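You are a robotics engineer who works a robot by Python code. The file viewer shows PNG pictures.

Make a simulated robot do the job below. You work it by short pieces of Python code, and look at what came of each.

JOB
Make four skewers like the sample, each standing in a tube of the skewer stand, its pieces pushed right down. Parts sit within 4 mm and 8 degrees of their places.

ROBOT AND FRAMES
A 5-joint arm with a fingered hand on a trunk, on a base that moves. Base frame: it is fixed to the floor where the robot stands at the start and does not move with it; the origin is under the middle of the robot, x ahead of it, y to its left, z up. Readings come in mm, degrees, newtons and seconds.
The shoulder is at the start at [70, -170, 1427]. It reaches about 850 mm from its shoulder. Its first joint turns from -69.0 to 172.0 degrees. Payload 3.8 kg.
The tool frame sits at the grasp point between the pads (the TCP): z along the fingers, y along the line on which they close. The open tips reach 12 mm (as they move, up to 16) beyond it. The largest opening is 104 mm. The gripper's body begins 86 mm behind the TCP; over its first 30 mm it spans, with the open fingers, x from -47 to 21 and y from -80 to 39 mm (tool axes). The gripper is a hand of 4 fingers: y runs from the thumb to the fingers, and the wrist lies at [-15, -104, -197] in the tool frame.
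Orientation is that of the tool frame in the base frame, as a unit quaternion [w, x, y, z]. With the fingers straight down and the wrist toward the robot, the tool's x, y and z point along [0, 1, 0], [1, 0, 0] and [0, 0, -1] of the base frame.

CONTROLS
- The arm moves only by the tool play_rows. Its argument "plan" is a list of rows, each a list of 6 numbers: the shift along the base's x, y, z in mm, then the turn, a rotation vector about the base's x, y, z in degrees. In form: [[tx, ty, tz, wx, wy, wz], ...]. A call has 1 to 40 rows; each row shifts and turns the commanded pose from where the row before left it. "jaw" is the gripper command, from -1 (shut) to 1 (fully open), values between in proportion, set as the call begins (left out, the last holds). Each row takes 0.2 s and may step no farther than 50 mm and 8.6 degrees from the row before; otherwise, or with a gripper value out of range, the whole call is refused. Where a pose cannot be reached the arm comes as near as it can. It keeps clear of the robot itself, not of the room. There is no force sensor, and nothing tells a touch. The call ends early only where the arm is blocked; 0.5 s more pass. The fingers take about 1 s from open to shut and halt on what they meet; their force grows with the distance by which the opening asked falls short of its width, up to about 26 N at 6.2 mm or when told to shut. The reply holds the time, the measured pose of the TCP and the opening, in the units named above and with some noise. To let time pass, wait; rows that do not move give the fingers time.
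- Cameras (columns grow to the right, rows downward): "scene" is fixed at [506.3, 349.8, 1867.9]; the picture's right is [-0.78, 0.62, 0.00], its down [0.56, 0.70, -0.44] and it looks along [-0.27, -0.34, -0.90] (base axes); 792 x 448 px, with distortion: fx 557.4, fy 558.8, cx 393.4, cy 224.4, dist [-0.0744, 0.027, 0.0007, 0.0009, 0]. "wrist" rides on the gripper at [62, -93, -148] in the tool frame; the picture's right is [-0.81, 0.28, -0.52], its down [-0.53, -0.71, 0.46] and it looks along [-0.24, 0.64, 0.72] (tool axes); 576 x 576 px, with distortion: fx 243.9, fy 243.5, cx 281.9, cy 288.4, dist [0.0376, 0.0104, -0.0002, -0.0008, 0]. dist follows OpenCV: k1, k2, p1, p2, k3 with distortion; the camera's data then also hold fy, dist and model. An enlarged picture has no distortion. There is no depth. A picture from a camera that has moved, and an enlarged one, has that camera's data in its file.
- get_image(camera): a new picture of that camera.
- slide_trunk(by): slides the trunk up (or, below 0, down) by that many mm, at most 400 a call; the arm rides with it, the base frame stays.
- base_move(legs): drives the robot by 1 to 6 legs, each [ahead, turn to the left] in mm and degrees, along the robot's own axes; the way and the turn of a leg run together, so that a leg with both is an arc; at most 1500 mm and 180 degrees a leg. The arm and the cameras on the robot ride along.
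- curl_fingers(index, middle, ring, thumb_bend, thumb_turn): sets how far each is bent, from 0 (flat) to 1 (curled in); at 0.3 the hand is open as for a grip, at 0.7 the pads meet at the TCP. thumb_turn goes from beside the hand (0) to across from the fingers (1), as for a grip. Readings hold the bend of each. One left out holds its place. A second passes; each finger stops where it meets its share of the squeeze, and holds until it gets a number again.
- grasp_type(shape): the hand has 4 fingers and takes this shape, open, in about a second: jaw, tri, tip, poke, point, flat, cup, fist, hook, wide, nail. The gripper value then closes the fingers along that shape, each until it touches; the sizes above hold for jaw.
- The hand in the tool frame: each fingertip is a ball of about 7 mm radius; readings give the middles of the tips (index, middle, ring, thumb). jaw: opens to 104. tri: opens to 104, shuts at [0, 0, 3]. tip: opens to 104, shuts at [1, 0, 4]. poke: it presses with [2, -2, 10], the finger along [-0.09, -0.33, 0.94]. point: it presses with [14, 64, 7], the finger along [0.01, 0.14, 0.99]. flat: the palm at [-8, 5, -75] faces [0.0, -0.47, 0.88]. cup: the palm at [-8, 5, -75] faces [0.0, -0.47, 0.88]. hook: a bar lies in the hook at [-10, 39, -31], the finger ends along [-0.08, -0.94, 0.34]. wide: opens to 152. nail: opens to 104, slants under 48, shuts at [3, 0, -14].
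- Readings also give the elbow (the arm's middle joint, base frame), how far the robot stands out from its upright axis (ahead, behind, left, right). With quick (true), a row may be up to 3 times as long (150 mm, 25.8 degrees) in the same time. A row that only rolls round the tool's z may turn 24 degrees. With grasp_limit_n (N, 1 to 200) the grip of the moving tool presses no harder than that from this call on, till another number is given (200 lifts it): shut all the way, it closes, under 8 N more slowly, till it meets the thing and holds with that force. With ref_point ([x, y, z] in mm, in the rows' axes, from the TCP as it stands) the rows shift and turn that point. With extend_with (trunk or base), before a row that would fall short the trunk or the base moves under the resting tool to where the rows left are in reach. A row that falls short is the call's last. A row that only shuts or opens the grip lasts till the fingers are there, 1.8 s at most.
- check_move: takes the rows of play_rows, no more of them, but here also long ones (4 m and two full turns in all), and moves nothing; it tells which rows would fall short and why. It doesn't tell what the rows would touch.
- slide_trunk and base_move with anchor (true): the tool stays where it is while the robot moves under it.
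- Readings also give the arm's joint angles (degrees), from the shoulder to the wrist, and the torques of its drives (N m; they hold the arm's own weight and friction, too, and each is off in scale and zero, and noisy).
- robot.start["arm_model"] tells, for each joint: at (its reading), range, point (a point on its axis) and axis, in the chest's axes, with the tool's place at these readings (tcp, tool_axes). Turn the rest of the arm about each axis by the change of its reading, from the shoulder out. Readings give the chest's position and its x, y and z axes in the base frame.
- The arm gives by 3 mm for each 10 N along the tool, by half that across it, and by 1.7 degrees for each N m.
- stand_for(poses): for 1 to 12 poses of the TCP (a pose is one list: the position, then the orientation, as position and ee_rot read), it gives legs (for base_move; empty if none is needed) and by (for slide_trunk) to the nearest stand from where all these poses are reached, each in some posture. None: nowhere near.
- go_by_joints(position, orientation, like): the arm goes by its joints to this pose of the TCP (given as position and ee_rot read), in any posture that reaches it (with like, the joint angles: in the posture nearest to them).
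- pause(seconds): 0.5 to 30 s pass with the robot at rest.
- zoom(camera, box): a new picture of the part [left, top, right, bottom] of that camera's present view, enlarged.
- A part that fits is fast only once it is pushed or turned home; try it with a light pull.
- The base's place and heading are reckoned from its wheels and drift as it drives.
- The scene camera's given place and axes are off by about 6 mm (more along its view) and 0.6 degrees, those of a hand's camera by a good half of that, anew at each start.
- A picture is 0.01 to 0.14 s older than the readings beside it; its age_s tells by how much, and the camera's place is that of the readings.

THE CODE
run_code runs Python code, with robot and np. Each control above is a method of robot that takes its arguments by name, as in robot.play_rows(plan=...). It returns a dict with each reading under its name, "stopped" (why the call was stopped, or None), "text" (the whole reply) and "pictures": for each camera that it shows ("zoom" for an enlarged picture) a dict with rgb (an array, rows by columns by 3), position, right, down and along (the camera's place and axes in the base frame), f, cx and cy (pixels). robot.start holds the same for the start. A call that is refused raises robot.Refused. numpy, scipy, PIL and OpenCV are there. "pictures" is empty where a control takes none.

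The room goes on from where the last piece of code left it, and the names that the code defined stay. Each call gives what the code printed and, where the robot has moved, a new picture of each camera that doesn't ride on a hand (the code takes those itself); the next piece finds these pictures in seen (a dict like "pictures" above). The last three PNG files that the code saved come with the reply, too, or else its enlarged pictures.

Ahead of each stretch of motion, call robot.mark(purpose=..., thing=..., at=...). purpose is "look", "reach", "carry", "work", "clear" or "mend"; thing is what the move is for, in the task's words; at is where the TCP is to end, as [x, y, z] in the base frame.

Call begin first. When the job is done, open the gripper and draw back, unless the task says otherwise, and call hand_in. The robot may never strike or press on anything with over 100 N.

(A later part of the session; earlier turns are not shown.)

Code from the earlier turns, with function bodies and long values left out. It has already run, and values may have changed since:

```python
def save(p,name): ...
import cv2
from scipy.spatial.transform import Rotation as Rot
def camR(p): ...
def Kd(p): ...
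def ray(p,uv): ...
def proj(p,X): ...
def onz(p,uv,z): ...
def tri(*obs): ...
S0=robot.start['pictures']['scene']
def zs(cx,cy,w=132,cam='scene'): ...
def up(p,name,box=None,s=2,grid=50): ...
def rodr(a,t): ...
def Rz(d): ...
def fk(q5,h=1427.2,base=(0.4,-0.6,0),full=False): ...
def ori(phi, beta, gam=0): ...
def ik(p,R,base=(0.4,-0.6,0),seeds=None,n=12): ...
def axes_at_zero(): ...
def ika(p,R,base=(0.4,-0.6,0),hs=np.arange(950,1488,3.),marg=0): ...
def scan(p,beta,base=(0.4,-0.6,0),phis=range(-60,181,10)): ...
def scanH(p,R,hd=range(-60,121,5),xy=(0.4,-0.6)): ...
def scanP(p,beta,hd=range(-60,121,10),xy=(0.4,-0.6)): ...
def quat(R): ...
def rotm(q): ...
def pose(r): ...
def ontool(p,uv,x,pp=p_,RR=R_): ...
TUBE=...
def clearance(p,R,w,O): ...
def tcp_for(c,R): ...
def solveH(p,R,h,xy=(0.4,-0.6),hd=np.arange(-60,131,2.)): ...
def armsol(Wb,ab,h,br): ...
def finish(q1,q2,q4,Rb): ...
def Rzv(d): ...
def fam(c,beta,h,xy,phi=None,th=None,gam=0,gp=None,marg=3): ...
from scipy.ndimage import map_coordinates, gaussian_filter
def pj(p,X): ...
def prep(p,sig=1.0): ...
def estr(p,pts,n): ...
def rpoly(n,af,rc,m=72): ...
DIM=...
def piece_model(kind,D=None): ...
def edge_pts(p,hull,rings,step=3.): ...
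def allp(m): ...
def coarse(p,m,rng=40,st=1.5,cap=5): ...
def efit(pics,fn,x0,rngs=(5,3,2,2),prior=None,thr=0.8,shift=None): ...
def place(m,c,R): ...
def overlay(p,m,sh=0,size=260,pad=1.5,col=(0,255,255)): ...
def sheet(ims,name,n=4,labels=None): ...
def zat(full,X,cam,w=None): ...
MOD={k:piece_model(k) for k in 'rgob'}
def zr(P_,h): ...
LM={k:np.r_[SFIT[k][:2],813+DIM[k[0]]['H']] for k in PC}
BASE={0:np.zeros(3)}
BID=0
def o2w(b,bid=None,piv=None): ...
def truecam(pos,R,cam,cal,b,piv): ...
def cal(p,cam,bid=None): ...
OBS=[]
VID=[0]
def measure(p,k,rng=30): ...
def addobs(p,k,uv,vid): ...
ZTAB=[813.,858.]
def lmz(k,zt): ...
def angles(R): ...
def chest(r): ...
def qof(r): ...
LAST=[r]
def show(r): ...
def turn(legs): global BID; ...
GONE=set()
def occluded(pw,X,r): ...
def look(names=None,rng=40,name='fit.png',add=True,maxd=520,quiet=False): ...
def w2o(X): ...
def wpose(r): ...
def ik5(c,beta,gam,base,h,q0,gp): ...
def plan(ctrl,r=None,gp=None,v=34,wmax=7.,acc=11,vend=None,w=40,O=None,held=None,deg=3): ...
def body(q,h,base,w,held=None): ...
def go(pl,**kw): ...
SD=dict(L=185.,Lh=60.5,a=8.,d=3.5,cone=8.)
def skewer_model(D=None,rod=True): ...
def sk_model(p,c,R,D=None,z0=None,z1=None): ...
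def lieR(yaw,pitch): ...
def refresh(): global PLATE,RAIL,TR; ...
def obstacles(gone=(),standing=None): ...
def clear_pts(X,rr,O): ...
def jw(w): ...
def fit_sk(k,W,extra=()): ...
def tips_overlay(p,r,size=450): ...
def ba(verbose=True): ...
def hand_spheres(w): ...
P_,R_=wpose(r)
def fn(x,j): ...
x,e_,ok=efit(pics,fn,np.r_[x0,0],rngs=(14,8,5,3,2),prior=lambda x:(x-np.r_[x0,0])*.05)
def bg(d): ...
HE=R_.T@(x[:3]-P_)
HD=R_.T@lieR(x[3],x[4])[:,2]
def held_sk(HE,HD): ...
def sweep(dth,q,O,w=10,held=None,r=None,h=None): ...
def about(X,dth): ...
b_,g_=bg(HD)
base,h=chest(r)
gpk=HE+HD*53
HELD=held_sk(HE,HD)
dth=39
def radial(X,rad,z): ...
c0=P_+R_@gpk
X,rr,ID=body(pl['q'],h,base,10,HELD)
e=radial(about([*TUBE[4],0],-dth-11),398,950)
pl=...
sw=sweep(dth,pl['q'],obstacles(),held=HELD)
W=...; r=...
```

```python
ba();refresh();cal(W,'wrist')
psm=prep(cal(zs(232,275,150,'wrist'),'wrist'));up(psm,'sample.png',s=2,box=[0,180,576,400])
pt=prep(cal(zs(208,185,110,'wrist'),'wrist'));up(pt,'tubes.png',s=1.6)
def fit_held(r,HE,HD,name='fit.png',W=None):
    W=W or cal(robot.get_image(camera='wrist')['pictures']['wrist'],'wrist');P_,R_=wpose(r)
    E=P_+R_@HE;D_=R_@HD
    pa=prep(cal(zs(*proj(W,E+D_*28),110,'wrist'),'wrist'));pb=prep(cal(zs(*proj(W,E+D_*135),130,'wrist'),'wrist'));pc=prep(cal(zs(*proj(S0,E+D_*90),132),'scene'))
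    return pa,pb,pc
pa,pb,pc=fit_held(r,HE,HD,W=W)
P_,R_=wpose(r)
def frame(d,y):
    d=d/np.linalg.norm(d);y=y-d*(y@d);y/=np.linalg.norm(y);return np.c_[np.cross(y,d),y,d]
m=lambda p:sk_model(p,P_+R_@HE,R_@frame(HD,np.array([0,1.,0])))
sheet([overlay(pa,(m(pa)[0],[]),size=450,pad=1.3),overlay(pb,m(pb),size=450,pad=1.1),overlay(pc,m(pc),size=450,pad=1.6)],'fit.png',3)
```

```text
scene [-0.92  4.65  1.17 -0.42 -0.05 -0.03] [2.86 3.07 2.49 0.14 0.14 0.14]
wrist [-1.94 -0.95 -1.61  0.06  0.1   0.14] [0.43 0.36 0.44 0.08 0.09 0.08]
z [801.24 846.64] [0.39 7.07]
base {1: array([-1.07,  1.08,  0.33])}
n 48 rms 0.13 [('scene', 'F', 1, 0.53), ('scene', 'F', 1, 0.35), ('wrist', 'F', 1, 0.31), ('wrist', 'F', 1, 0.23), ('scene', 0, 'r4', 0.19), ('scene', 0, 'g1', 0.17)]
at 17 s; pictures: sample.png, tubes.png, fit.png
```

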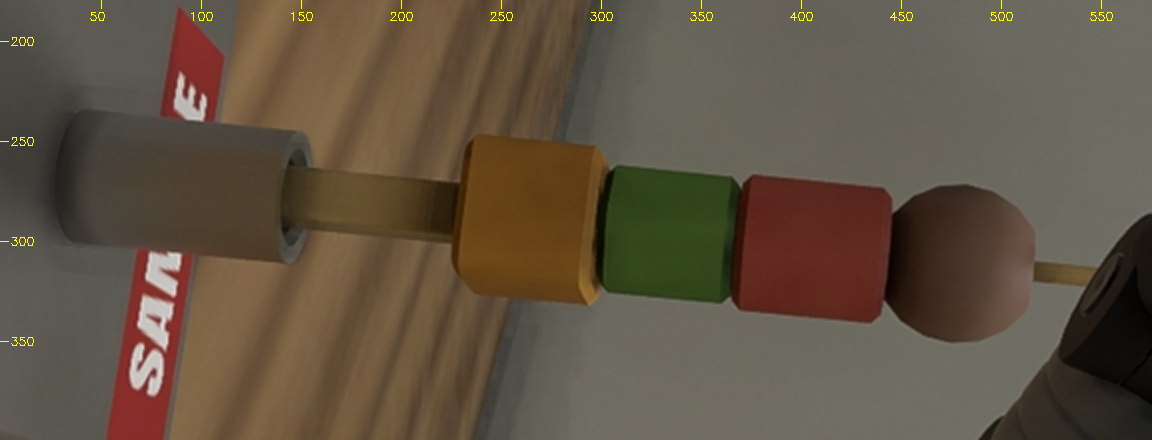

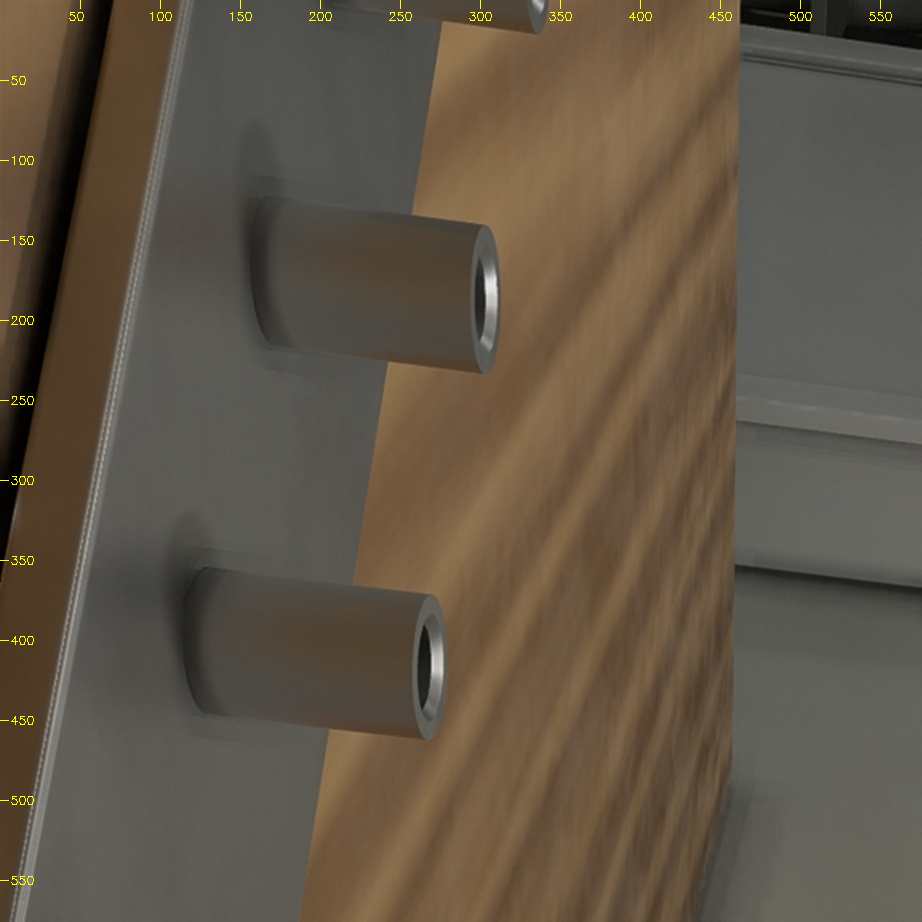

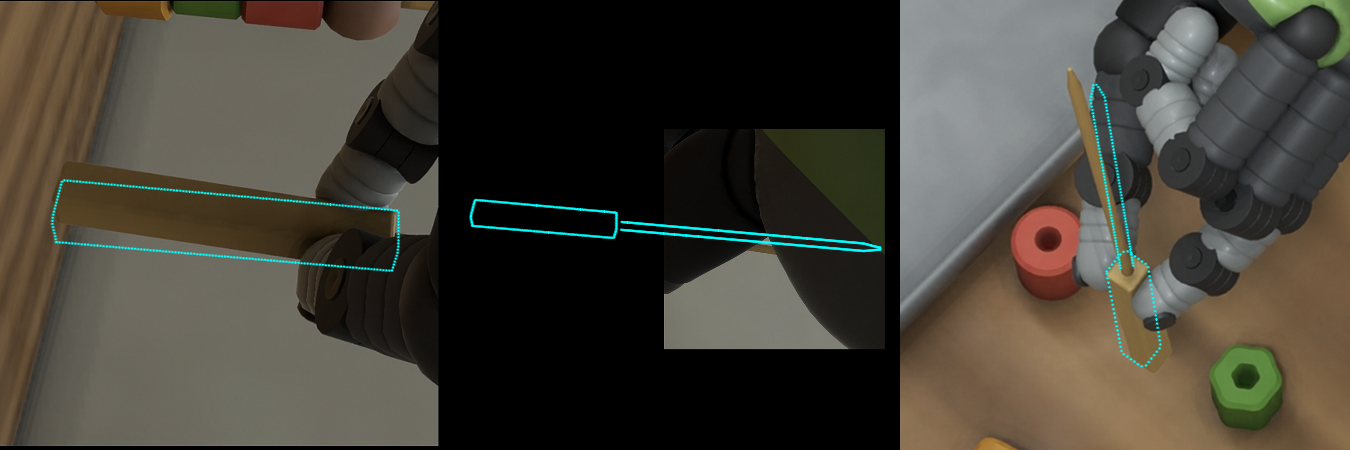

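```python
def prepc(p,sig=1.0,wl=.3):
    p['R']=camR(p)
    lab=cv2.cvtColor(p['rgb'].astype(np.float32)/255,cv2.COLOR_RGB2Lab); lab[...,0]*=wl
    gx=np.stack([gaussian_filter(lab[...,i],sig,order=(0,1)) for i in range(3)],-1);gy=np.stack([gaussian_filter(lab[...,i],sig,order=(1,0)) for i in range(3)],-1)
    p['J']=np.stack([(gx*gx).sum(-1),(gx*gy).sum(-1),(gy*gy).sum(-1)],0); return p
def score(p,m,cap=3):
    a,b,t,N=edge_pts(p,*m,step=5);X=allp(m);U=pj(p,X[a]*(1-t)+X[b]*t);return np.minimum(estr(p,U,N),cap).mean()
def fit_held(r,HE,HD,name='fit.png',rng=7):
    W=cal(robot.get_image(camera='wrist')['pictures']['wrist'],'wrist');P_,R_=wpose(r)
    E=P_+R_@HE;D_=R_@HD
    pics=[cal(zs(*proj(W,E+D_*28),110,'wrist'),'wrist'),cal(zs(*proj(W,E+D_*135),130,'wrist'),'wrist'),cal(zs(*proj(S0,E+D_*90),132),'scene')]
    f=np.array(r['fingertips']);F0=R_@frame(HD,f[0]-f[3]);c0=E+D_*53
    def pz(x):
        F=F0@Rot.from_rotvec(np.radians(x[3:6])).as_matrix();return c0+x[:3]-F[:,2]*53,F
    def fn(x,j): return sk_model(pics[j],*pz(x))
    for p in pics:prepc(p,2.2,.15)
    G=[(a,b) for a in np.arange(-rng,rng+.1,.6) for b in np.arange(-rng,rng+.1,.6)]
    sc=[sum(score(pics[j],fn(np.r_[0,0,0,a,b,0],j)) for j in (0,2)) for a,b in G];a,b=G[int(np.argmax(sc))]
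    for p in pics:prepc(p,1.,.25)
    x,e,ok=efit(pics,fn,np.r_[0,0,0,a,b,0],rngs=(8,6,4,2,2),prior=lambda x:x*[.3,.3,.3,.02,.02,.1],thr=.6)
    E,F=pz(x);print('held',x,round(e,2),ok,'end',E,'tilt',np.degrees(F[:2,2]))
    sheet([overlay(pics[0],(fn(x,0)[0],[]),size=450,pad=1.5),overlay(pics[1],fn(x,1),size=450,pad=1.1),overlay(pics[2],fn(x,2),size=450,pad=1.3)],name,3)
    return R_.T@(E-P_),R_.T@F[:,2]
HE,HD=fit_held(r,HE,HD);print(HE,bg(HD))
def tube_model(H=36.): return np.vstack([zr(rpoly(0,22,0,48),0),zr(rpoly(0,22,0,48),-H)]),[zr(rpoly(0,22,0,48),0),zr(rpoly(0,14.8,0,36),0)]
MOD['t']=tube_model()
ims=[];VID[0]+=0
for k in ('t1','t2','t3','t4'):
    p=prep(cal(zs(*proj(W,LM[k]-[0,0,15]),96,'wrist'),'wrist'));uv,e,ok,sc,im,x=measure(p,k,36);print(k,x,e,ok);ims.append(overlay(p,place(MOD['t'],LM[k],np.eye(3)),x[:2],size=300));addobs(p,k,uv,VID[0])
sheet(ims,'tubes.png',4);ba();refresh();cal(psm,'wrist')
def onaxis(p,uv,xy):
    o,v=ray(p,uv);t=((xy-o[:2])@v[:2])/(v[:2]@v[:2]);return o+t*v
for n,uv in [('plate',(38,268)),('tubetop',(147,278)),('cube bottom',(230,286)),('cube top',(301,293)),('green top',(369,300)),('red top',(444,308)),('ball top',(516,315))]: print(n,onaxis(psm,uv,TUBE[0]))
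print(TUBE)
```

```text
held [-0.7 -0.3 -0.7  4.3 -0.1 -8.4] 0.25 [np.float64(0.25), np.float64(0.06), np.float64(0.85)] end [344.   56.1 896.6] tilt [ 1.  -4.6]
[ 48.7 -11.1  25.3] (-62.81273209321772, -22.078345160745656)
t1 [8.3 2.2 1.1] 0.2438189317424133 0.84
t2 [7.7 3.1 1.2] 0.25287337411270017 0.73
t3 [7.2 3.6 0.8] 0.239627600306817 0.71
t4 [7.  3.8 0.8] 0.2530313833366372 0.71
scene [-1.12  4.99  1.09 -0.41 -0.04 -0.01] [2.79 2.85 2.45 0.13 0.14 0.12]
wrist [-1.93 -0.97 -1.64  0.05  0.11  0.15] [0.42 0.35 0.43 0.08 0.09 0.06]
z [801.22 848.34] [0.37 0.48]
base {1: array([-0.98,  1.01,  0.34])}
n 52 rms 0.13 [('scene', 'F', 1, 0.53), ('scene', 'F', 1, 0.39), ('wrist', 'F', 1, 0.3), ('wrist', 'F', 1, 0.26), ('scene', 0, 'r4', 0.19), ('scene', 0, 'g1', 0.17)]
plate [380.4 188.1 814.2]
tubetop [380.2 188.3 848.7]
cube bottom [380.1 188.3 875.5]
cube top [380.1 188.4 898.7]
green top [380.1 188.3 921.1]
red top [380.3 188.2 946.2]
ball top [380.2 188.3 970.6]
{1: array([321.2, 249.2]), 2: array([275.3, 295.1]), 3: array([229.4, 340.9]), 4: array([183.6, 386.7]), 0: array([379.9, 188.5])}
at 17 s; pictures: fit.png, tubes.png
```

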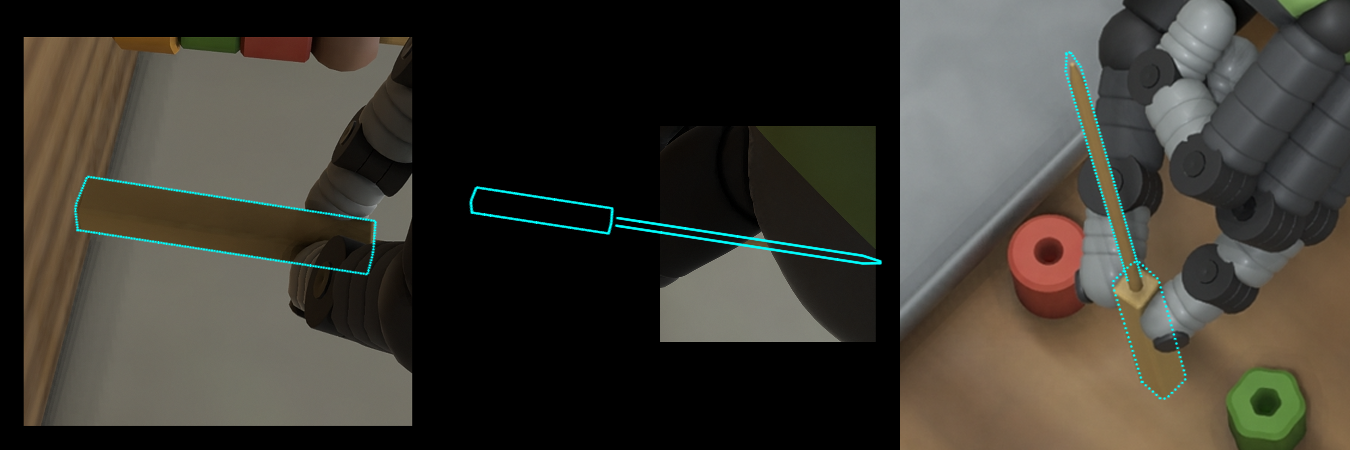

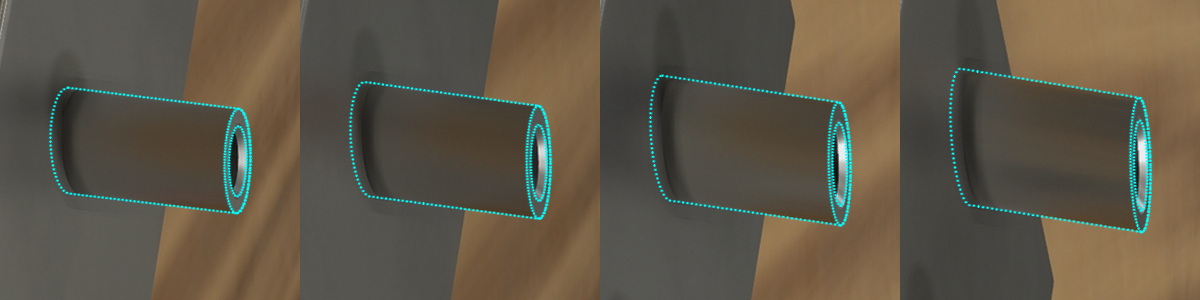

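```python
MOD['t']=tube_model(34.)
# piece sizes from the sample's side view
zs_={'o':898.5,'g':920.7,'r':945.9,'b':970.}
ims=[]
for kind,H in (('o',23.),('g',22.),('r',25.),('b',24.)):
    def fn(x,i):
        D=dict(DIM[kind]);D.update(af=x[3],H=x[4],ch=x[5]);return place((piece_model(kind,D)[0],[]),np.r_[TUBE[0]+x[0]*np.array([-.91,.41]),x[1]],Rz(x[2]))
    x0=np.r_[0,zs_[kind],135.,DIM[kind]['af'],H,1.8];x,e_,ok=efit([psm],fn,x0,rngs=(4,3,2),prior=lambda x:(x-x0)*[.1,.1,.03,.1,.1,.1]);print(kind,x,e_);ims.append(overlay(psm,fn(x,0),size=300))
sheet(ims,'sample.png',4)
b_,g_=bg(HD);gpk=HE+HD*53
for th in (84,86,88):
    for ph,t,q in fam(w2o([*TUBE[4],868]),b_,h,base[:2],th=th,gam=g_,gp=gpk):
        Pq,Rq=fk(q,h,(base[0],base[1],th));yy=Rq[:,1];print(th,ph,q,'pinch heading',np.degrees(np.arctan2(yy[1],yy[0])).round(1))
r=turn([[0,40]])
W,o=look(rng=60,name='look.png');up(W,'w.png',s=1.2)
```

```text
o [ -0.4 898.1 134.3  23.   21.4   1.2] 0.22931195990710135
g [ -0.4 920.2 108.5  19.3  21.7   1.1] 0.22010883951749619
r [ -0.4 945.8 131.5  22.7  25.1   1.7] 0.22948551618598878
b [ -0.4 969.8 148.6  27.6  23.4   1.8] 0.2228592458814095
84 111.89 [-20.9  -1.2  85.3  12.  -67.4] pinch heading 131.7
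86 114.21 [-21.9   1.1  85.9  12.4 -65.1] pinch heading 134.1
88 116.64 [-23.    3.5  86.4  13.1 -62.9] pinch heading 136.5
t 19.0 stop None tcp [212.1 281.9 951.4] ang [115.7 -61.3 -32. ] w 4.9 q [-44.3  17.7 107.9  17.7 -50.2] chest [-49.  -20.3  86.6] 1425.3 tq [-3.72, 2.35, 5.43, 0.86, 0.18]
t2 [-5.1 11.  -1.3] 0.25 0.76 2.2 True
t3 [-2.8  7.8 -0.7] 0.25 0.81 2.7 True
at 19 s; pictures: scene, sample.png, look.png, w.png
```

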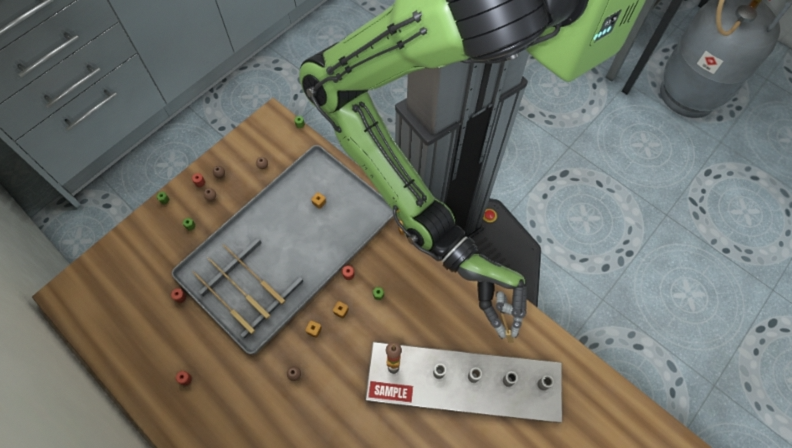

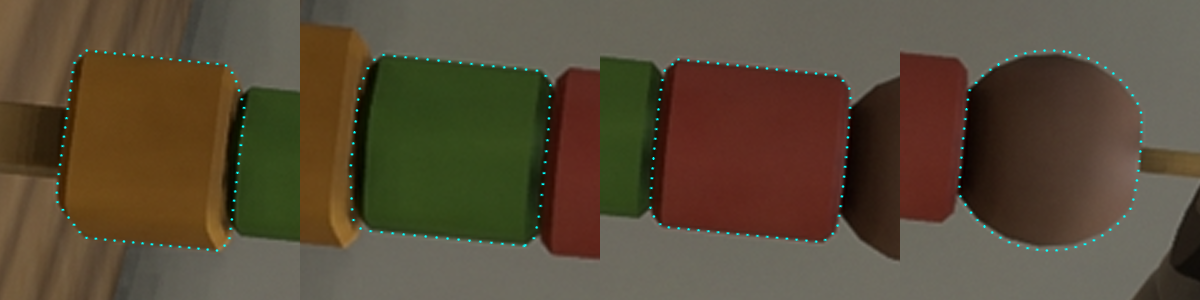

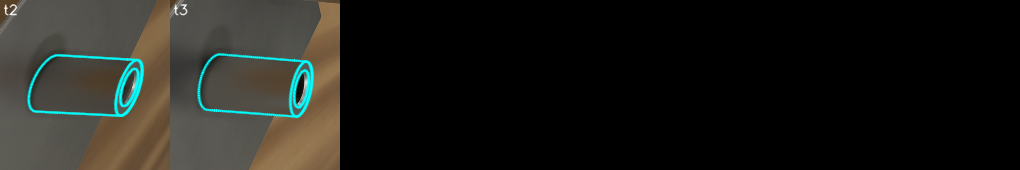

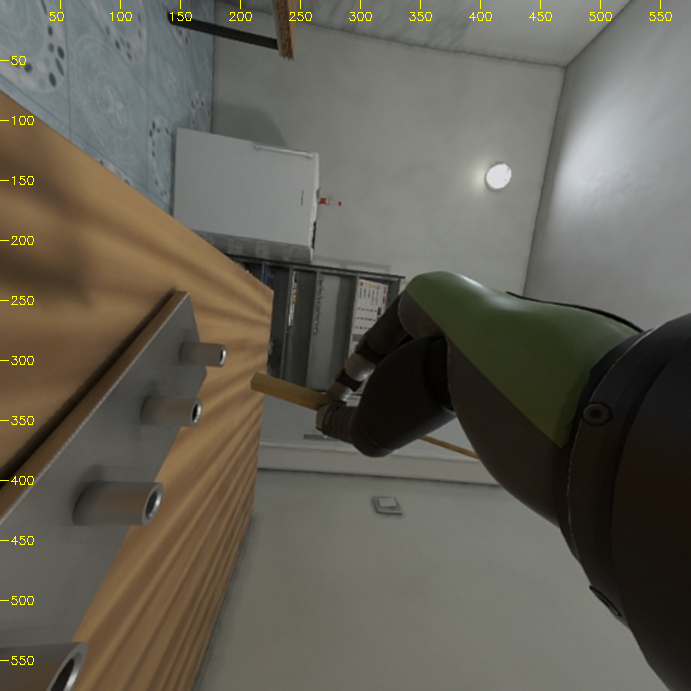

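```python
print(r['fingertips'],r['bend'])
W_,o=look(['t4'],rng=40,name=None);OBS[-1]['vid']=OBS[-2]['vid'] if OBS[-1]['k']=='t4' else OBS[-1]['vid']
ba();refresh()
HE0,HD0=HE,HD
HE,HD=fit_held(r,HE,HD,rng=15);print(HE,bg(HD),HD*100)
P_,R_=wpose(r);ps=prep(cal(zs(*proj(S0,P_),66),'scene'));up(ps,'z.png',s=1.5)
```

```text
[[3.6, 7.6, 4.0], [-8.1, -2.8, -58.5], [-24.4, -4.1, -65.0], [3.1, -10.9, 1.8]] [0.69, 1.0, 1.0, 0.66, 1.0]
scene [-1.25  4.92  1.01 -0.41 -0.04 -0.01] [2.76 2.83 2.42 0.13 0.13 0.12]
wrist [-1.95 -0.98 -1.65  0.05  0.11  0.15] [0.41 0.35 0.42 0.07 0.09 0.06]
z [801.23 848.4 ] [0.37 0.44]
base {1: array([-0.95,  1.  ,  0.34]), 2: array([-1.25,  1.68,  0.51])}
n 54 rms 0.13 [('scene', 'F', 1, 0.54), ('scene', 'F', 1, 0.38), ('wrist', 'F', 1, 0.3), ('wrist', 'F', 1, 0.25), ('scene', 0, 'r4', 0.19), ('scene', 0, 'g1', 0.17)]
held [ 0.6 -1.7  1.1  4.5 10.  -3.4] 0.49 [np.float64(0.22), np.float64(0.22), np.float64(0.42)] end [198.3 283.9 898. ] tilt [13.6  1.2]
[51.5 -6.9 15.9] (-73.46145361047711, -14.391459145536299) [-95.9   7.1 -27.6]
at 19 s; pictures: fit.png, z.png
```

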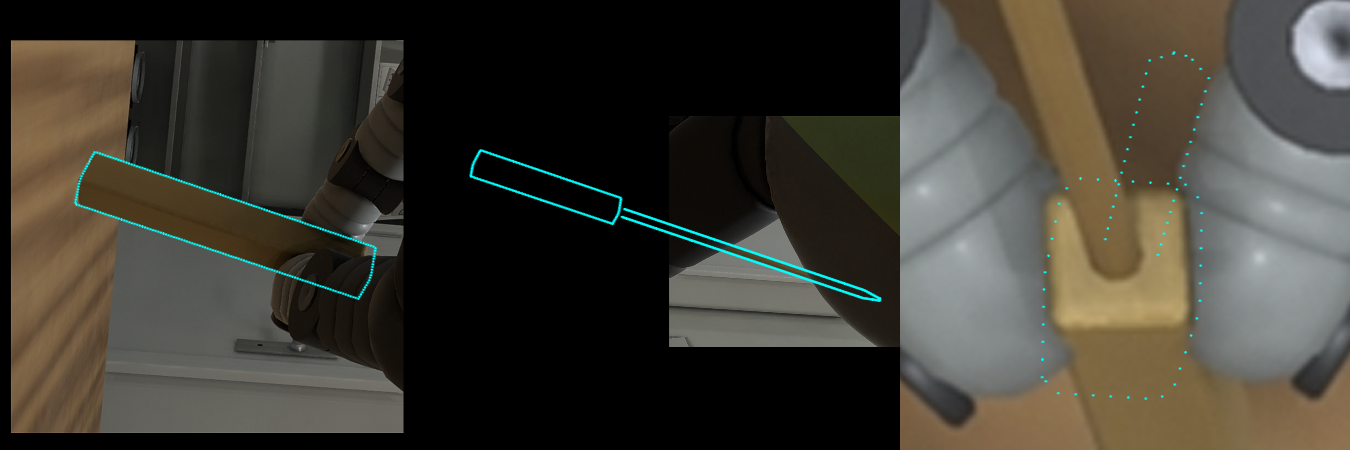

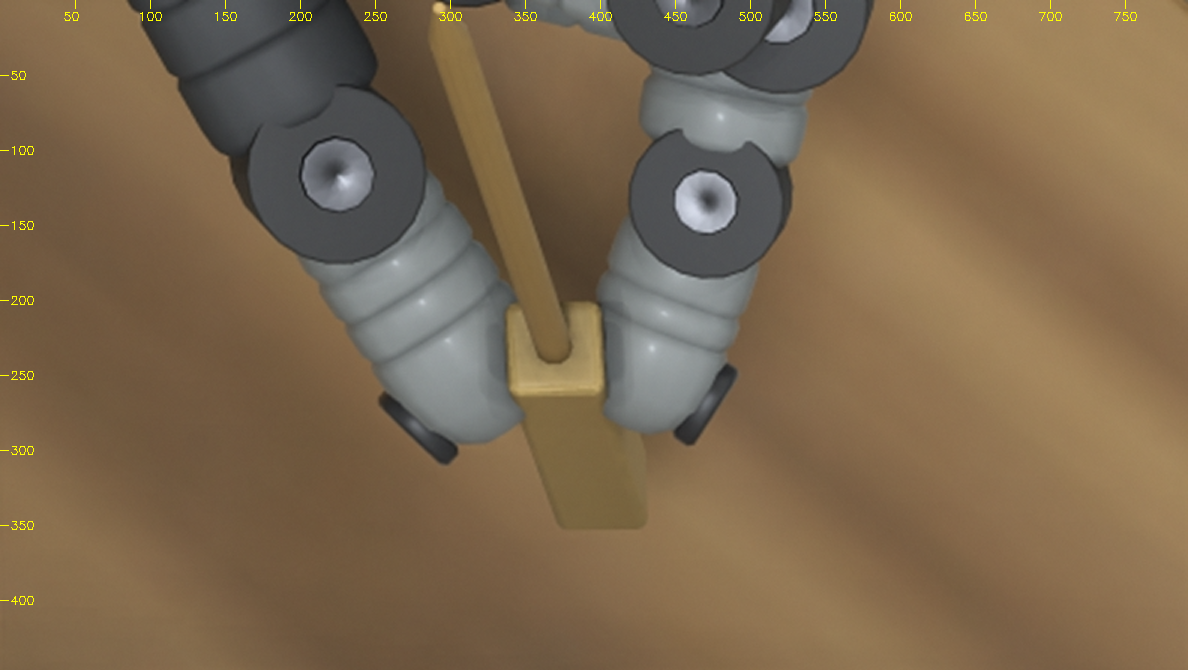

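```python
def sk_model2(p,c,R):
    hull,lines=sk_model(p,c,R);ax=R[:,2]
    if (p['position']-c-ax*61)@ax>300:
        A=zr(rpoly(4,SD['a'],1.,24),SD['Lh'])@R.T+c;n=np.cross(ax,c+ax*120-p['position']);n/=np.linalg.norm(n);m=np.cross(n,ax)
        if m@(p['position']-c)>0:m=-m
        t=np.linspace(-1.3,1.3,7);T=c+ax*(SD['L']-.3)+.6*(np.cos(t)[:,None]*m+np.sin(t)[:,None]*n)
        lines=lines[:2]+[T[:3],T[2:5],T[4:],A]
    return hull,lines
def fit_held(r,HE,HD,name='fit.png',rng=(5,12),s0=53.):
    W=cal(robot.get_image(camera='wrist')['pictures']['wrist'],'wrist');P_,R_=wpose(r)
    f=np.array(r['fingertips']);yv=f[0]-f[3];yv/=np.linalg.norm(yv);d=HD-yv*(HD@yv);d/=np.linalg.norm(d)
    cm=(f[0]+f[3])/2+yv*.4;c0=P_+R_@cm;F0=R_@frame(d,yv);D_=F0[:,2];E=c0-D_*s0
    pics=[cal(zs(*proj(W,E+D_*28),110,'wrist'),'wrist'),cal(zs(*proj(W,E+D_*135),130,'wrist'),'wrist'),cal(zs(*proj(S0,E+D_*90),132),'scene')]
    def pz(x):
        F=F0@Rot.from_rotvec(np.radians(x[3:6])).as_matrix();return c0+x[:3]-F[:,2]*s0,F
    def fn(x,j): return sk_model2(pics[j],*pz(x))
    for p in pics:prepc(p,2.,.15)
    best=(-1,)
    for a in np.arange(-rng[0],rng[0]+.1,1.):
        for b in np.arange(-rng[1],rng[1]+.1,1.):
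            x=np.r_[0,0,0,a,b,0];s2,c2=coarse(pics[2],fn(x,2),rng=7.5,st=1.5,cap=3);sc=c2+score(pics[0],fn(x,0))
            if sc>best[0]:best=(sc,x,s2)
    x=best[1].copy();x[:3]=onz(pics[2],pj(pics[2],c0)[0]+best[2],c0[2])-c0;xi=x.copy()
    for p in pics:prepc(p,1.,.25)
    x,e,ok=efit(pics,fn,x,rngs=(4,4,3,2),prior=lambda x:x*[.3,.3,.3,.02,.02,.1],thr=.5) if False else efit(pics[2:],lambda x,j:fn(x,2),x,rngs=(3,2),prior=lambda x:(x-xi)*[.3,.3,3,.1,.1,.1],thr=.5)
    x,e,ok=efit(pics,fn,x,rngs=(10,6,4,2,2),prior=lambda x:x*[.3,.3,.3,.02,.02,.1],thr=.5)
    E,F=pz(x);print('held',xi,x,round(e,2),ok,'end',E,'tilt',np.degrees(F[:2,2]))
    sheet([overlay(pics[0],(fn(x,0)[0],[]),size=450,pad=1.5),overlay(pics[1],fn(x,1),size=450,pad=1.1),overlay(pics[2],fn(x,2),size=450,pad=1.3)],name,3)
    return R_.T@(E-P_),R_.T@F[:,2]
HE,HD=fit_held(r,HE0,HD0);print(HE,bg(HD),HD*100)
```

```text
held [ 2.3 -0.7  0.   5.   1.   0. ] [ 1.6 -2.3  1.2  4.7  2.  -2.9] 0.33 [np.float64(0.22), np.float64(0.2), np.float64(0.75)] end [198.9 292.2 897. ] tilt [12.6 -8.3]
[50.4 -3.  23.3] (-65.4815711424577, 1.2240222283904807) [-91.   -0.9 -41.5]
at 19 s; pictures: fit.png
```

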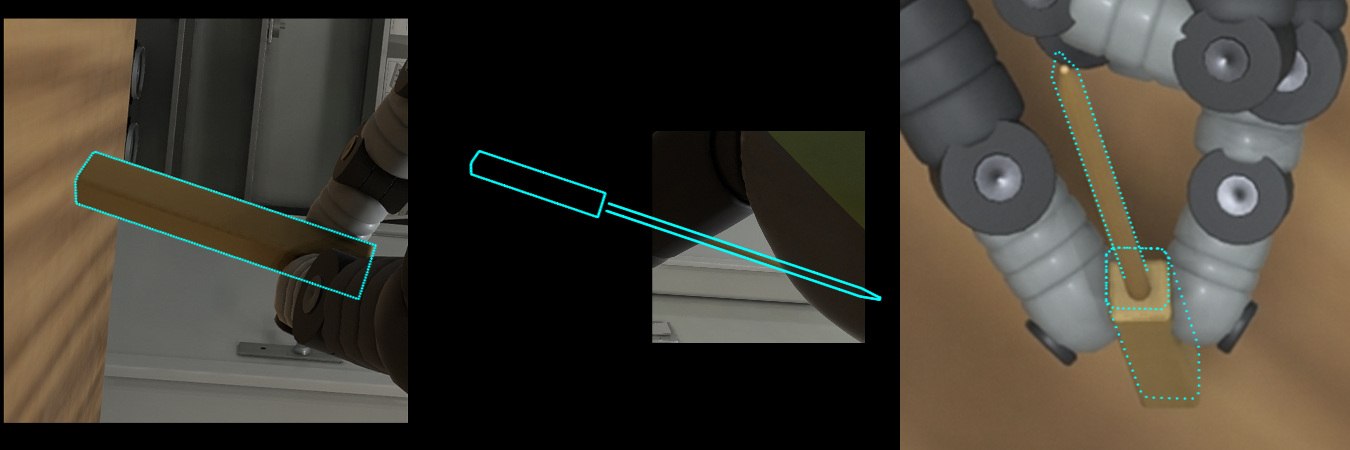

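```python
def fit_held(r,HE,HD,name='fit.png',rng=(7,10),s0=53.):
    W=cal(robot.get_image(camera='wrist')['pictures']['wrist'],'wrist');P_,R_=wpose(r)
    f=np.array(r['fingertips']);yv=f[0]-f[3];yv/=np.linalg.norm(yv);d=HD-yv*(HD@yv);d/=np.linalg.norm(d)
    cm=(f[0]+f[3])/2+yv*.4;c0=P_+R_@cm;F0=R_@frame(d,yv);D_=F0[:,2];E=c0-D_*s0
    pics=[cal(zs(*proj(W,E+D_*28),110,'wrist'),'wrist'),cal(zs(*proj(W,E+D_*135),130,'wrist'),'wrist'),cal(zs(*proj(S0,E+D_*90),132),'scene')]
    def pz(x):
        F=F0@Rot.from_rotvec(np.radians(x[3:6])).as_matrix();return c0+x[:3]-F[:,2]*s0,F
    def fn(x,j): return sk_model2(pics[j],*pz(x))
    for p in pics:prepc(p,1.3,.45)
    # the handle's top face first, then the rod's direction about it
    m=fn(np.zeros(6),2);s2,_=coarse(pics[2],(np.zeros((0,3)),m[1][-1:]),rng=14,st=1.,cap=5)
    top=c0+D_*(61.1-s0);top=onz(pics[2],pj(pics[2],top)[0]+s2,top[2]);C=[]
    for a in np.arange(-rng[0],rng[0]+.1,.4):
        for b in np.arange(-rng[1],rng[1]+.1,.4):
            x=np.r_[0,0,0,a,b,0];x[:3]=top-pz(x)[1][:,2]*(61.1-s0)-c0;C.append((score(pics[2],fn(x,2),5),x))
    C.sort(key=lambda c:-c[0]);xi=C[0][1]
    for p in pics:prepc(p,1.,.35)
    x=xi.copy();o=pics[2]['position'];v=(top-o)/np.linalg.norm(top-o);sh=[(score(pics[0],fn(np.r_[x[:3]+v*t,x[3:]],0)),t) for t in np.arange(-4,4.1,.25)];x[:3]+=v*max(sh)[1]
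    for rg in (6,4,3,2):
        x,e,ok=efit([pics[2]]*3,lambda x,j:fn(x,2),x,rngs=(2,),prior=lambda y:(y-x)*[1,1,3,.3,.3,.3],thr=.5) if rg==6 else (x,0,0)
        pp=[pics[0],pics[1],pics[2],pics[2],pics[2]]
        x,e,ok=efit(pp,lambda x,j:fn(x,min(j,2)),x,rngs=(rg,),prior=lambda x:x*[.3,.3,.3,.02,.02,.1],thr=.5)
    E,F=pz(x);print('held',xi,x,round(e,2),ok[:3],'end',E,'tilt',np.degrees(F[:2,2]))
    sheet([overlay(pics[0],(fn(x,0)[0],[]),size=450,pad=1.5),overlay(pics[1],fn(x,1),size=450,pad=1.1),overlay(pics[2],fn(x,2),size=450,pad=1.3)],name,3)
    return R_.T@(E-P_),R_.T@F[:,2]
HE,HD=fit_held(r,HE,HD);print(HE,bg(HD),HD*100)
```

```text
held [ 1.8 -2.   0.2  1.8  9.6  0. ] [ 2.6 -1.6  2.2  2.3  8.2  1.7] 0.33 [np.float64(0.1), np.float64(0.1), np.float64(0.77)] end [196.9 285.6 898.2] tilt [15.9 -0.4]
[51.6 -4.8 16.5] (-73.91060906476794, -4.4190322073584625) [-96.1   2.1 -27.6]
at 19 s; pictures: fit.png
```

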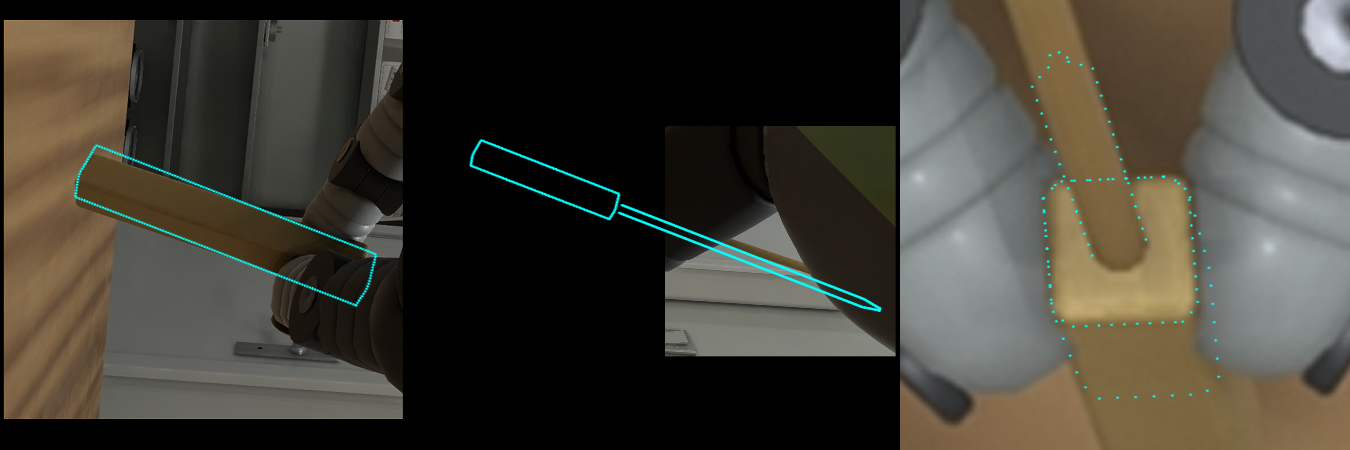

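```python
def fit_held(r,HE,HD,name='fit.png',rng=(7,10),s0=53.):
    W=cal(robot.get_image(camera='wrist')['pictures']['wrist'],'wrist');P_,R_=wpose(r)
    f=np.array(r['fingertips']);yv=f[0]-f[3];yv/=np.linalg.norm(yv);d=HD-yv*(HD@yv);d/=np.linalg.norm(d)
    cm=(f[0]+f[3])/2+yv*.4;c0=P_+R_@cm;F0=R_@frame(d,yv);D_=F0[:,2];E=c0-D_*s0
    pics=[cal(zs(*proj(W,E+D_*28),110,'wrist'),'wrist'),cal(zs(*proj(W,E+D_*135),130,'wrist'),'wrist'),cal(zs(*proj(S0,E+D_*90),132),'scene')]
    def pz(x):
        F=F0@Rot.from_rotvec(np.radians(x[3:6])).as_matrix();return c0+x[:3]-F[:,2]*s0,F
    def fn(x,j): return sk_model2(pics[j],*pz(x))
    prepc(pics[2],1.3,.45);prepc(pics[0],2.,.2)
    m=fn(np.zeros(6),2);s2,_=coarse(pics[2],(np.zeros((0,3)),m[1][-1:]),rng=14,st=1.,cap=5)
    top=c0+D_*(61.1-s0);top=onz(pics[2],pj(pics[2],top)[0]+s2,top[2]);C=[]
    for a in np.arange(-rng[0],rng[0]+.1,.4):
        for b in np.arange(-rng[1],rng[1]+.1,.4):
            x=np.r_[0,0,0,a,b,0];x[:3]=top-pz(x)[1][:,2]*(61.1-s0)-c0;C.append((score(pics[2],fn(x,2),4),x))
    C.sort(key=lambda c:-c[0]);C2=[]
    for sc,x in C[:150]:
        s,c=coarse(pics[0],(fn(x,0)[0],[]),rng=16,st=2.,cap=1.5);C2.append((sc*c*c,x,s))
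    _,xi,s=max(C2,key=lambda c:c[0])
    for p in pics:prepc(p,1.,.35)
    pp=[pics[0],pics[1],pics[2],pics[2]]
    # free image shift of the hand camera first, then none
    x,e,ok=efit([pics[0],pics[2]],lambda x,j:fn(x[:6],2*j),np.r_[xi,s],rngs=(4,3,2),shift=lambda x,j:x[6:]*(1-j),prior=lambda x:np.r_[(x[:6]-xi)*[.3,.3,1,.02,.02,.1],x[6:]*.01],thr=.5);s=x[6:]
    x,e,ok=efit([pics[0],pics[2]],lambda x,j:fn(x[:6],2*j),x,rngs=(2,2),shift=lambda x,j:x[6:]*(1-j),prior=lambda x:np.r_[x[:6]*[.3,.3,.3,.02,.02,.1],x[6:]*.3],thr=.5)
    E,F=pz(x);print('held',x,'shift',s,round(e,2),ok[:3],'end',E,'tilt',np.degrees(F[:2,2]))
    sheet([overlay(pics[0],(fn(x,0)[0],[]),size=450,pad=1.5),overlay(pics[1],fn(x,1),size=450,pad=1.1),overlay(pics[2],fn(x,2),size=450,pad=1.3)],name,3)
    return R_.T@(E-P_),R_.T@F[:,2]
HE,HD=fit_held(r,HE0,HD0);print(HE,bg(HD),HD*100)
```

```text
held [ -6.1  -2.9 -25.2   4.6   1.9  -2.4 185.7  70.6] shift [183.1  69.4] 0.36 [np.float64(0.22), np.float64(0.93)] end [191.4 291.7 870.5] tilt [12.4 -8.4]
[76.9 -4.1 30.4] (-65.33499825666131, 0.9330142268753989) [-90.9  -0.7 -41.7]
at 19 s; pictures: fit.png
```

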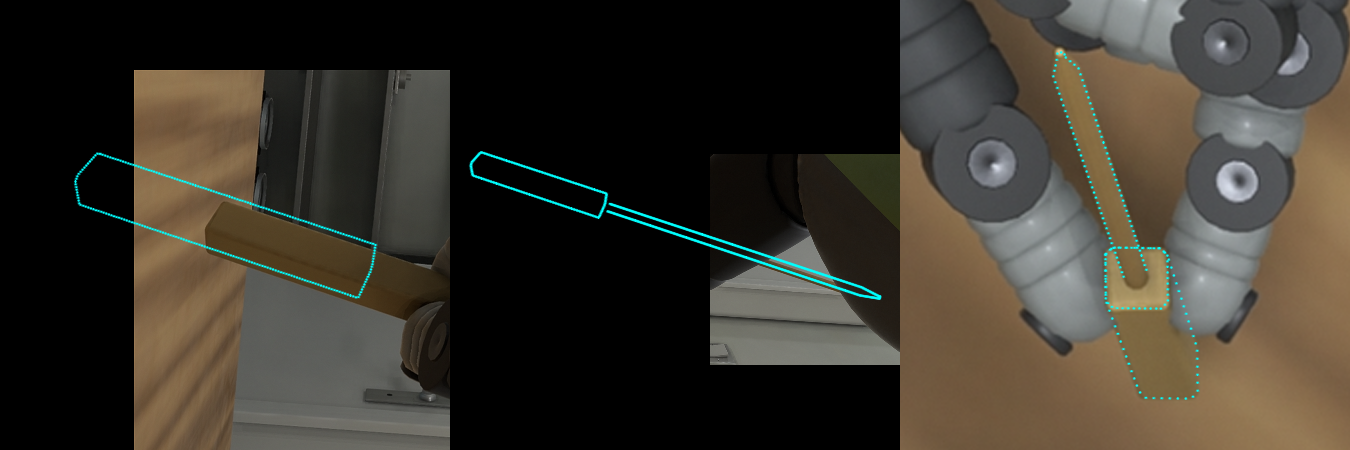

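```python
def fit_held(r,HE,HD,name='fit.png',rng=(7,10),s0=53.):
    W=cal(robot.get_image(camera='wrist')['pictures']['wrist'],'wrist');P_,R_=wpose(r)
    f=np.array(r['fingertips']);yv=f[0]-f[3];yv/=np.linalg.norm(yv);d=HD-yv*(HD@yv);d/=np.linalg.norm(d)
    cm=(f[0]+f[3])/2+yv*.4;c0=P_+R_@cm;F0=R_@frame(d,yv);D_=F0[:,2];E=c0-D_*s0
    pics=[cal(zs(*proj(W,E+D_*28),110,'wrist'),'wrist'),cal(zs(*proj(W,E+D_*135),130,'wrist'),'wrist'),cal(zs(*proj(S0,E+D_*90),132),'scene')]
    def pz(x):
        F=F0@Rot.from_rotvec(np.radians(x[3:6])).as_matrix();return c0+x[:3]-F[:,2]*s0,F
    def fn(x,j): return sk_model2(pics[j],*pz(x))
    prepc(pics[2],1.3,.45);prepc(pics[0],2.,.2)
    m=fn(np.zeros(6),2);s2,_=coarse(pics[2],(np.zeros((0,3)),m[1][-1:]),rng=14,st=1.,cap=5)
    top=c0+D_*(61.1-s0);top=onz(pics[2],pj(pics[2],top)[0]+s2,top[2]);C=[]
    for a in np.arange(-rng[0],rng[0]+.1,.4):
        for b in np.arange(-rng[1],rng[1]+.1,.4):
            x=np.r_[0,0,0,a,b,0];x[:3]=top-pz(x)[1][:,2]*(61.1-s0)-c0;C.append((score(pics[2],fn(x,2),4),x))
    C.sort(key=lambda c:-c[0]);C2=[]
    for sc,x in C[:150]:
        s,c=coarse(pics[0],(fn(x,0)[0],[]),rng=16,st=2.,cap=1.5);C2.append((sc*c*c,x,s))
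    _,xi,s=max(C2,key=lambda c:c[0])
    for p in pics:prepc(p,1.,.35)
    x,e,ok=efit([pics[0],pics[2]],lambda x,j:fn(x[:6],2*j),np.r_[xi,s],rngs=(4,3,2),shift=lambda x,j:x[6:]*(1-j),prior=lambda x:np.r_[(x[:6]-xi)*[.3,.3,0,.02,.02,.1],np.full(60,(x[2]-xi[2])*3),x[6:]*.01],thr=.5);s=x[6:].copy()
    # move along the top camera's line of sight so that the hand camera's shift is least
    c=c0+x[:3];v=(c-pics[2]['position']);v/=np.linalg.norm(v);E=pz(x)[0];J=pj(pics[0],E+v)[0]-pj(pics[0],E)[0];t=J@s/(J@J);x[:3]+=v*t;x[6:]-=J*t
    E,F=pz(x);print('held',x,round(e,2),ok[:3],'end',E,'tilt',np.degrees(F[:2,2]),'side view differs by %.1f mm'%(np.linalg.norm(x[6:])/np.linalg.norm(J)))
    sheet([overlay(pics[0],(fn(x,0)[0],[]),size=450,pad=1.5),overlay(pics[1],fn(x,1),size=450,pad=1.1),overlay(pics[2],fn(x,2),size=450,pad=1.3)],name,3)
    return R_.T@(E-P_),R_.T@F[:,2]
HE,HD=fit_held(r,HE0,HD0);print(HE,bg(HD),HD*100)
b_,g_=bg(HD);HELD=held_sk(HE,HD);T=np.r_[TUBE[4],ZTAB[1]]
pl=plan([np.r_[T+[3,-15,40],b_,g_],np.r_[T+[0,0,10],b_,g_]],gp=HE,O=obstacles(),w=10,held=HELD,v=25,acc=8,vend=5)
```

```text
held [ 2.5 -1.   0.8  4.4  2.1 -2.1  2.3 -5.6] 0.31 [np.float64(0.22), np.float64(0.94)] end [199.9 293.3 896.6] tilt [12.4 -8.1] side view differs by 0.9 mm
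[50.  -3.3 24.8] (-65.61149726123826, 0.6403534990932567) [-91.1  -0.5 -41.3]
rows 9 ikerr 0.00 jmarg 22 end q [-25.7   2.  101.8  -5.4 -73.1] ang [138.4 -65.6   0.6] clear (9.0, 'tube4', 30, 60, 56.2) | every row is in reach
at 19 s; pictures: scene, fit.png
```

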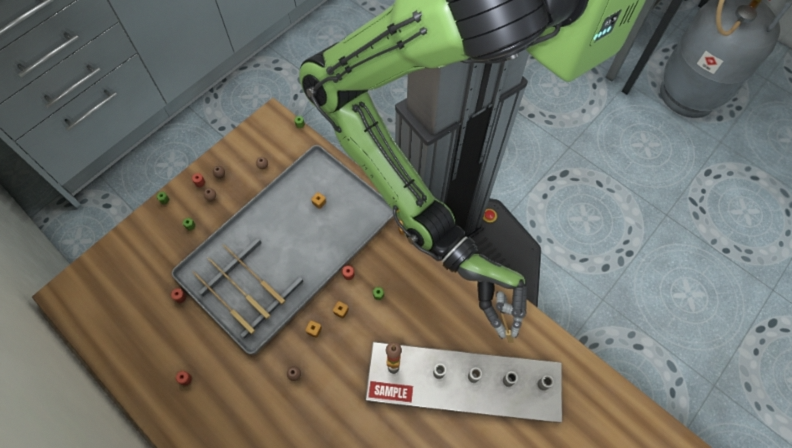

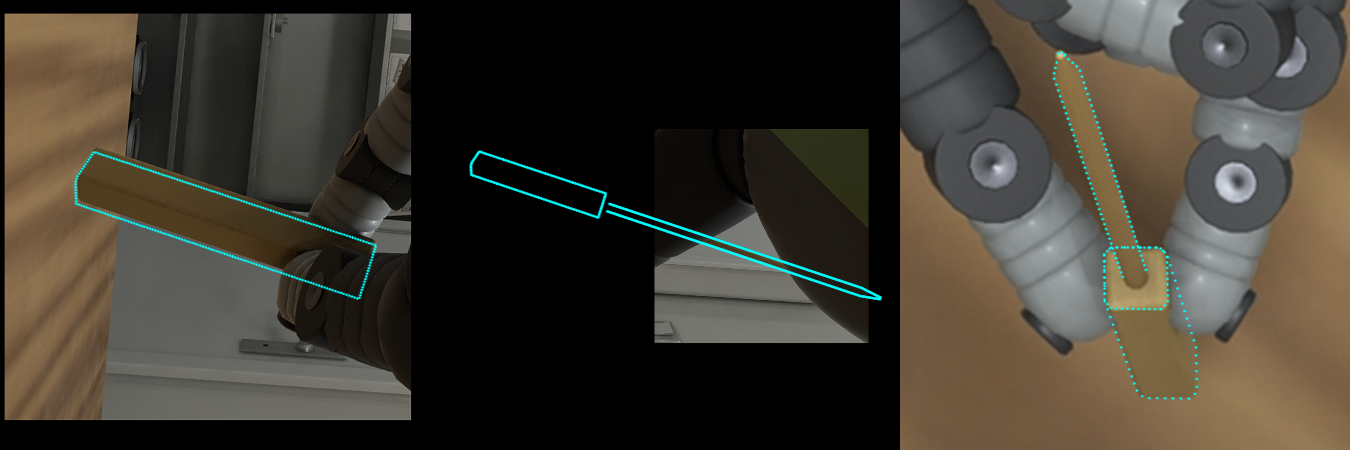

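```python
robot.mark(purpose='carry',thing='skewer',at=[float(v) for v in pl['p']-[0,0,42]])
r=go(pl);print(r['fingertips'])
W,o=look(['t4','t3'],rng=25,name='look.png');ba(False);refresh();print(BASE[BID],TUBE[4])
HE,HD=fit_held(r,HE,HD);print(HE,bg(HD),HD*100)
pw=prep(cal(zs(*proj(W,T+[0,0,12]),110,'wrist'),'wrist'));up(pw,'w.png',s=1.4)
```

```text
t 21.3 stop None tcp [184.  383.6 913.3] ang [137.8 -65.5   0.6] w 4.9 q [-25.7   1.6 101.7  -5.6 -73.3] chest [-48.9 -20.5  86.6] 1425.3 tq [0.91, 0.33, 6.03, 0.78, 0.19]
   miss [-0.61 -0.33 -0.89] [-0.09  0.11 -0.08]
[[3.6, 7.6, 4.0], [-8.1, -2.8, -58.5], [-24.4, -4.1, -65.0], [1.4, -11.4, 1.6]]
t4 [-3.6 -5.9  0. ] 0.25 0.89 2.9 True
t3 [-5.2 -5.6 -0. ] 0.25 0.81 2.8 True
[-4.2  3.3  0.1] [182.6 386.4]
held [ 1.4 -0.4 -0.4  7.6  0.1 -3.3  0.6 -0.8] 0.26 [np.float64(0.23), np.float64(0.91)] end [183.4 386.  856.5] tilt [-1.1  1.2] side view differs by 0.2 mm
[50.9 -4.1 25.5] (-65.58465688462911, -3.254068735418188) [-91.1   2.3 -41.3]
at 21 s; pictures: scene, look.png, fit.png, w.png
```

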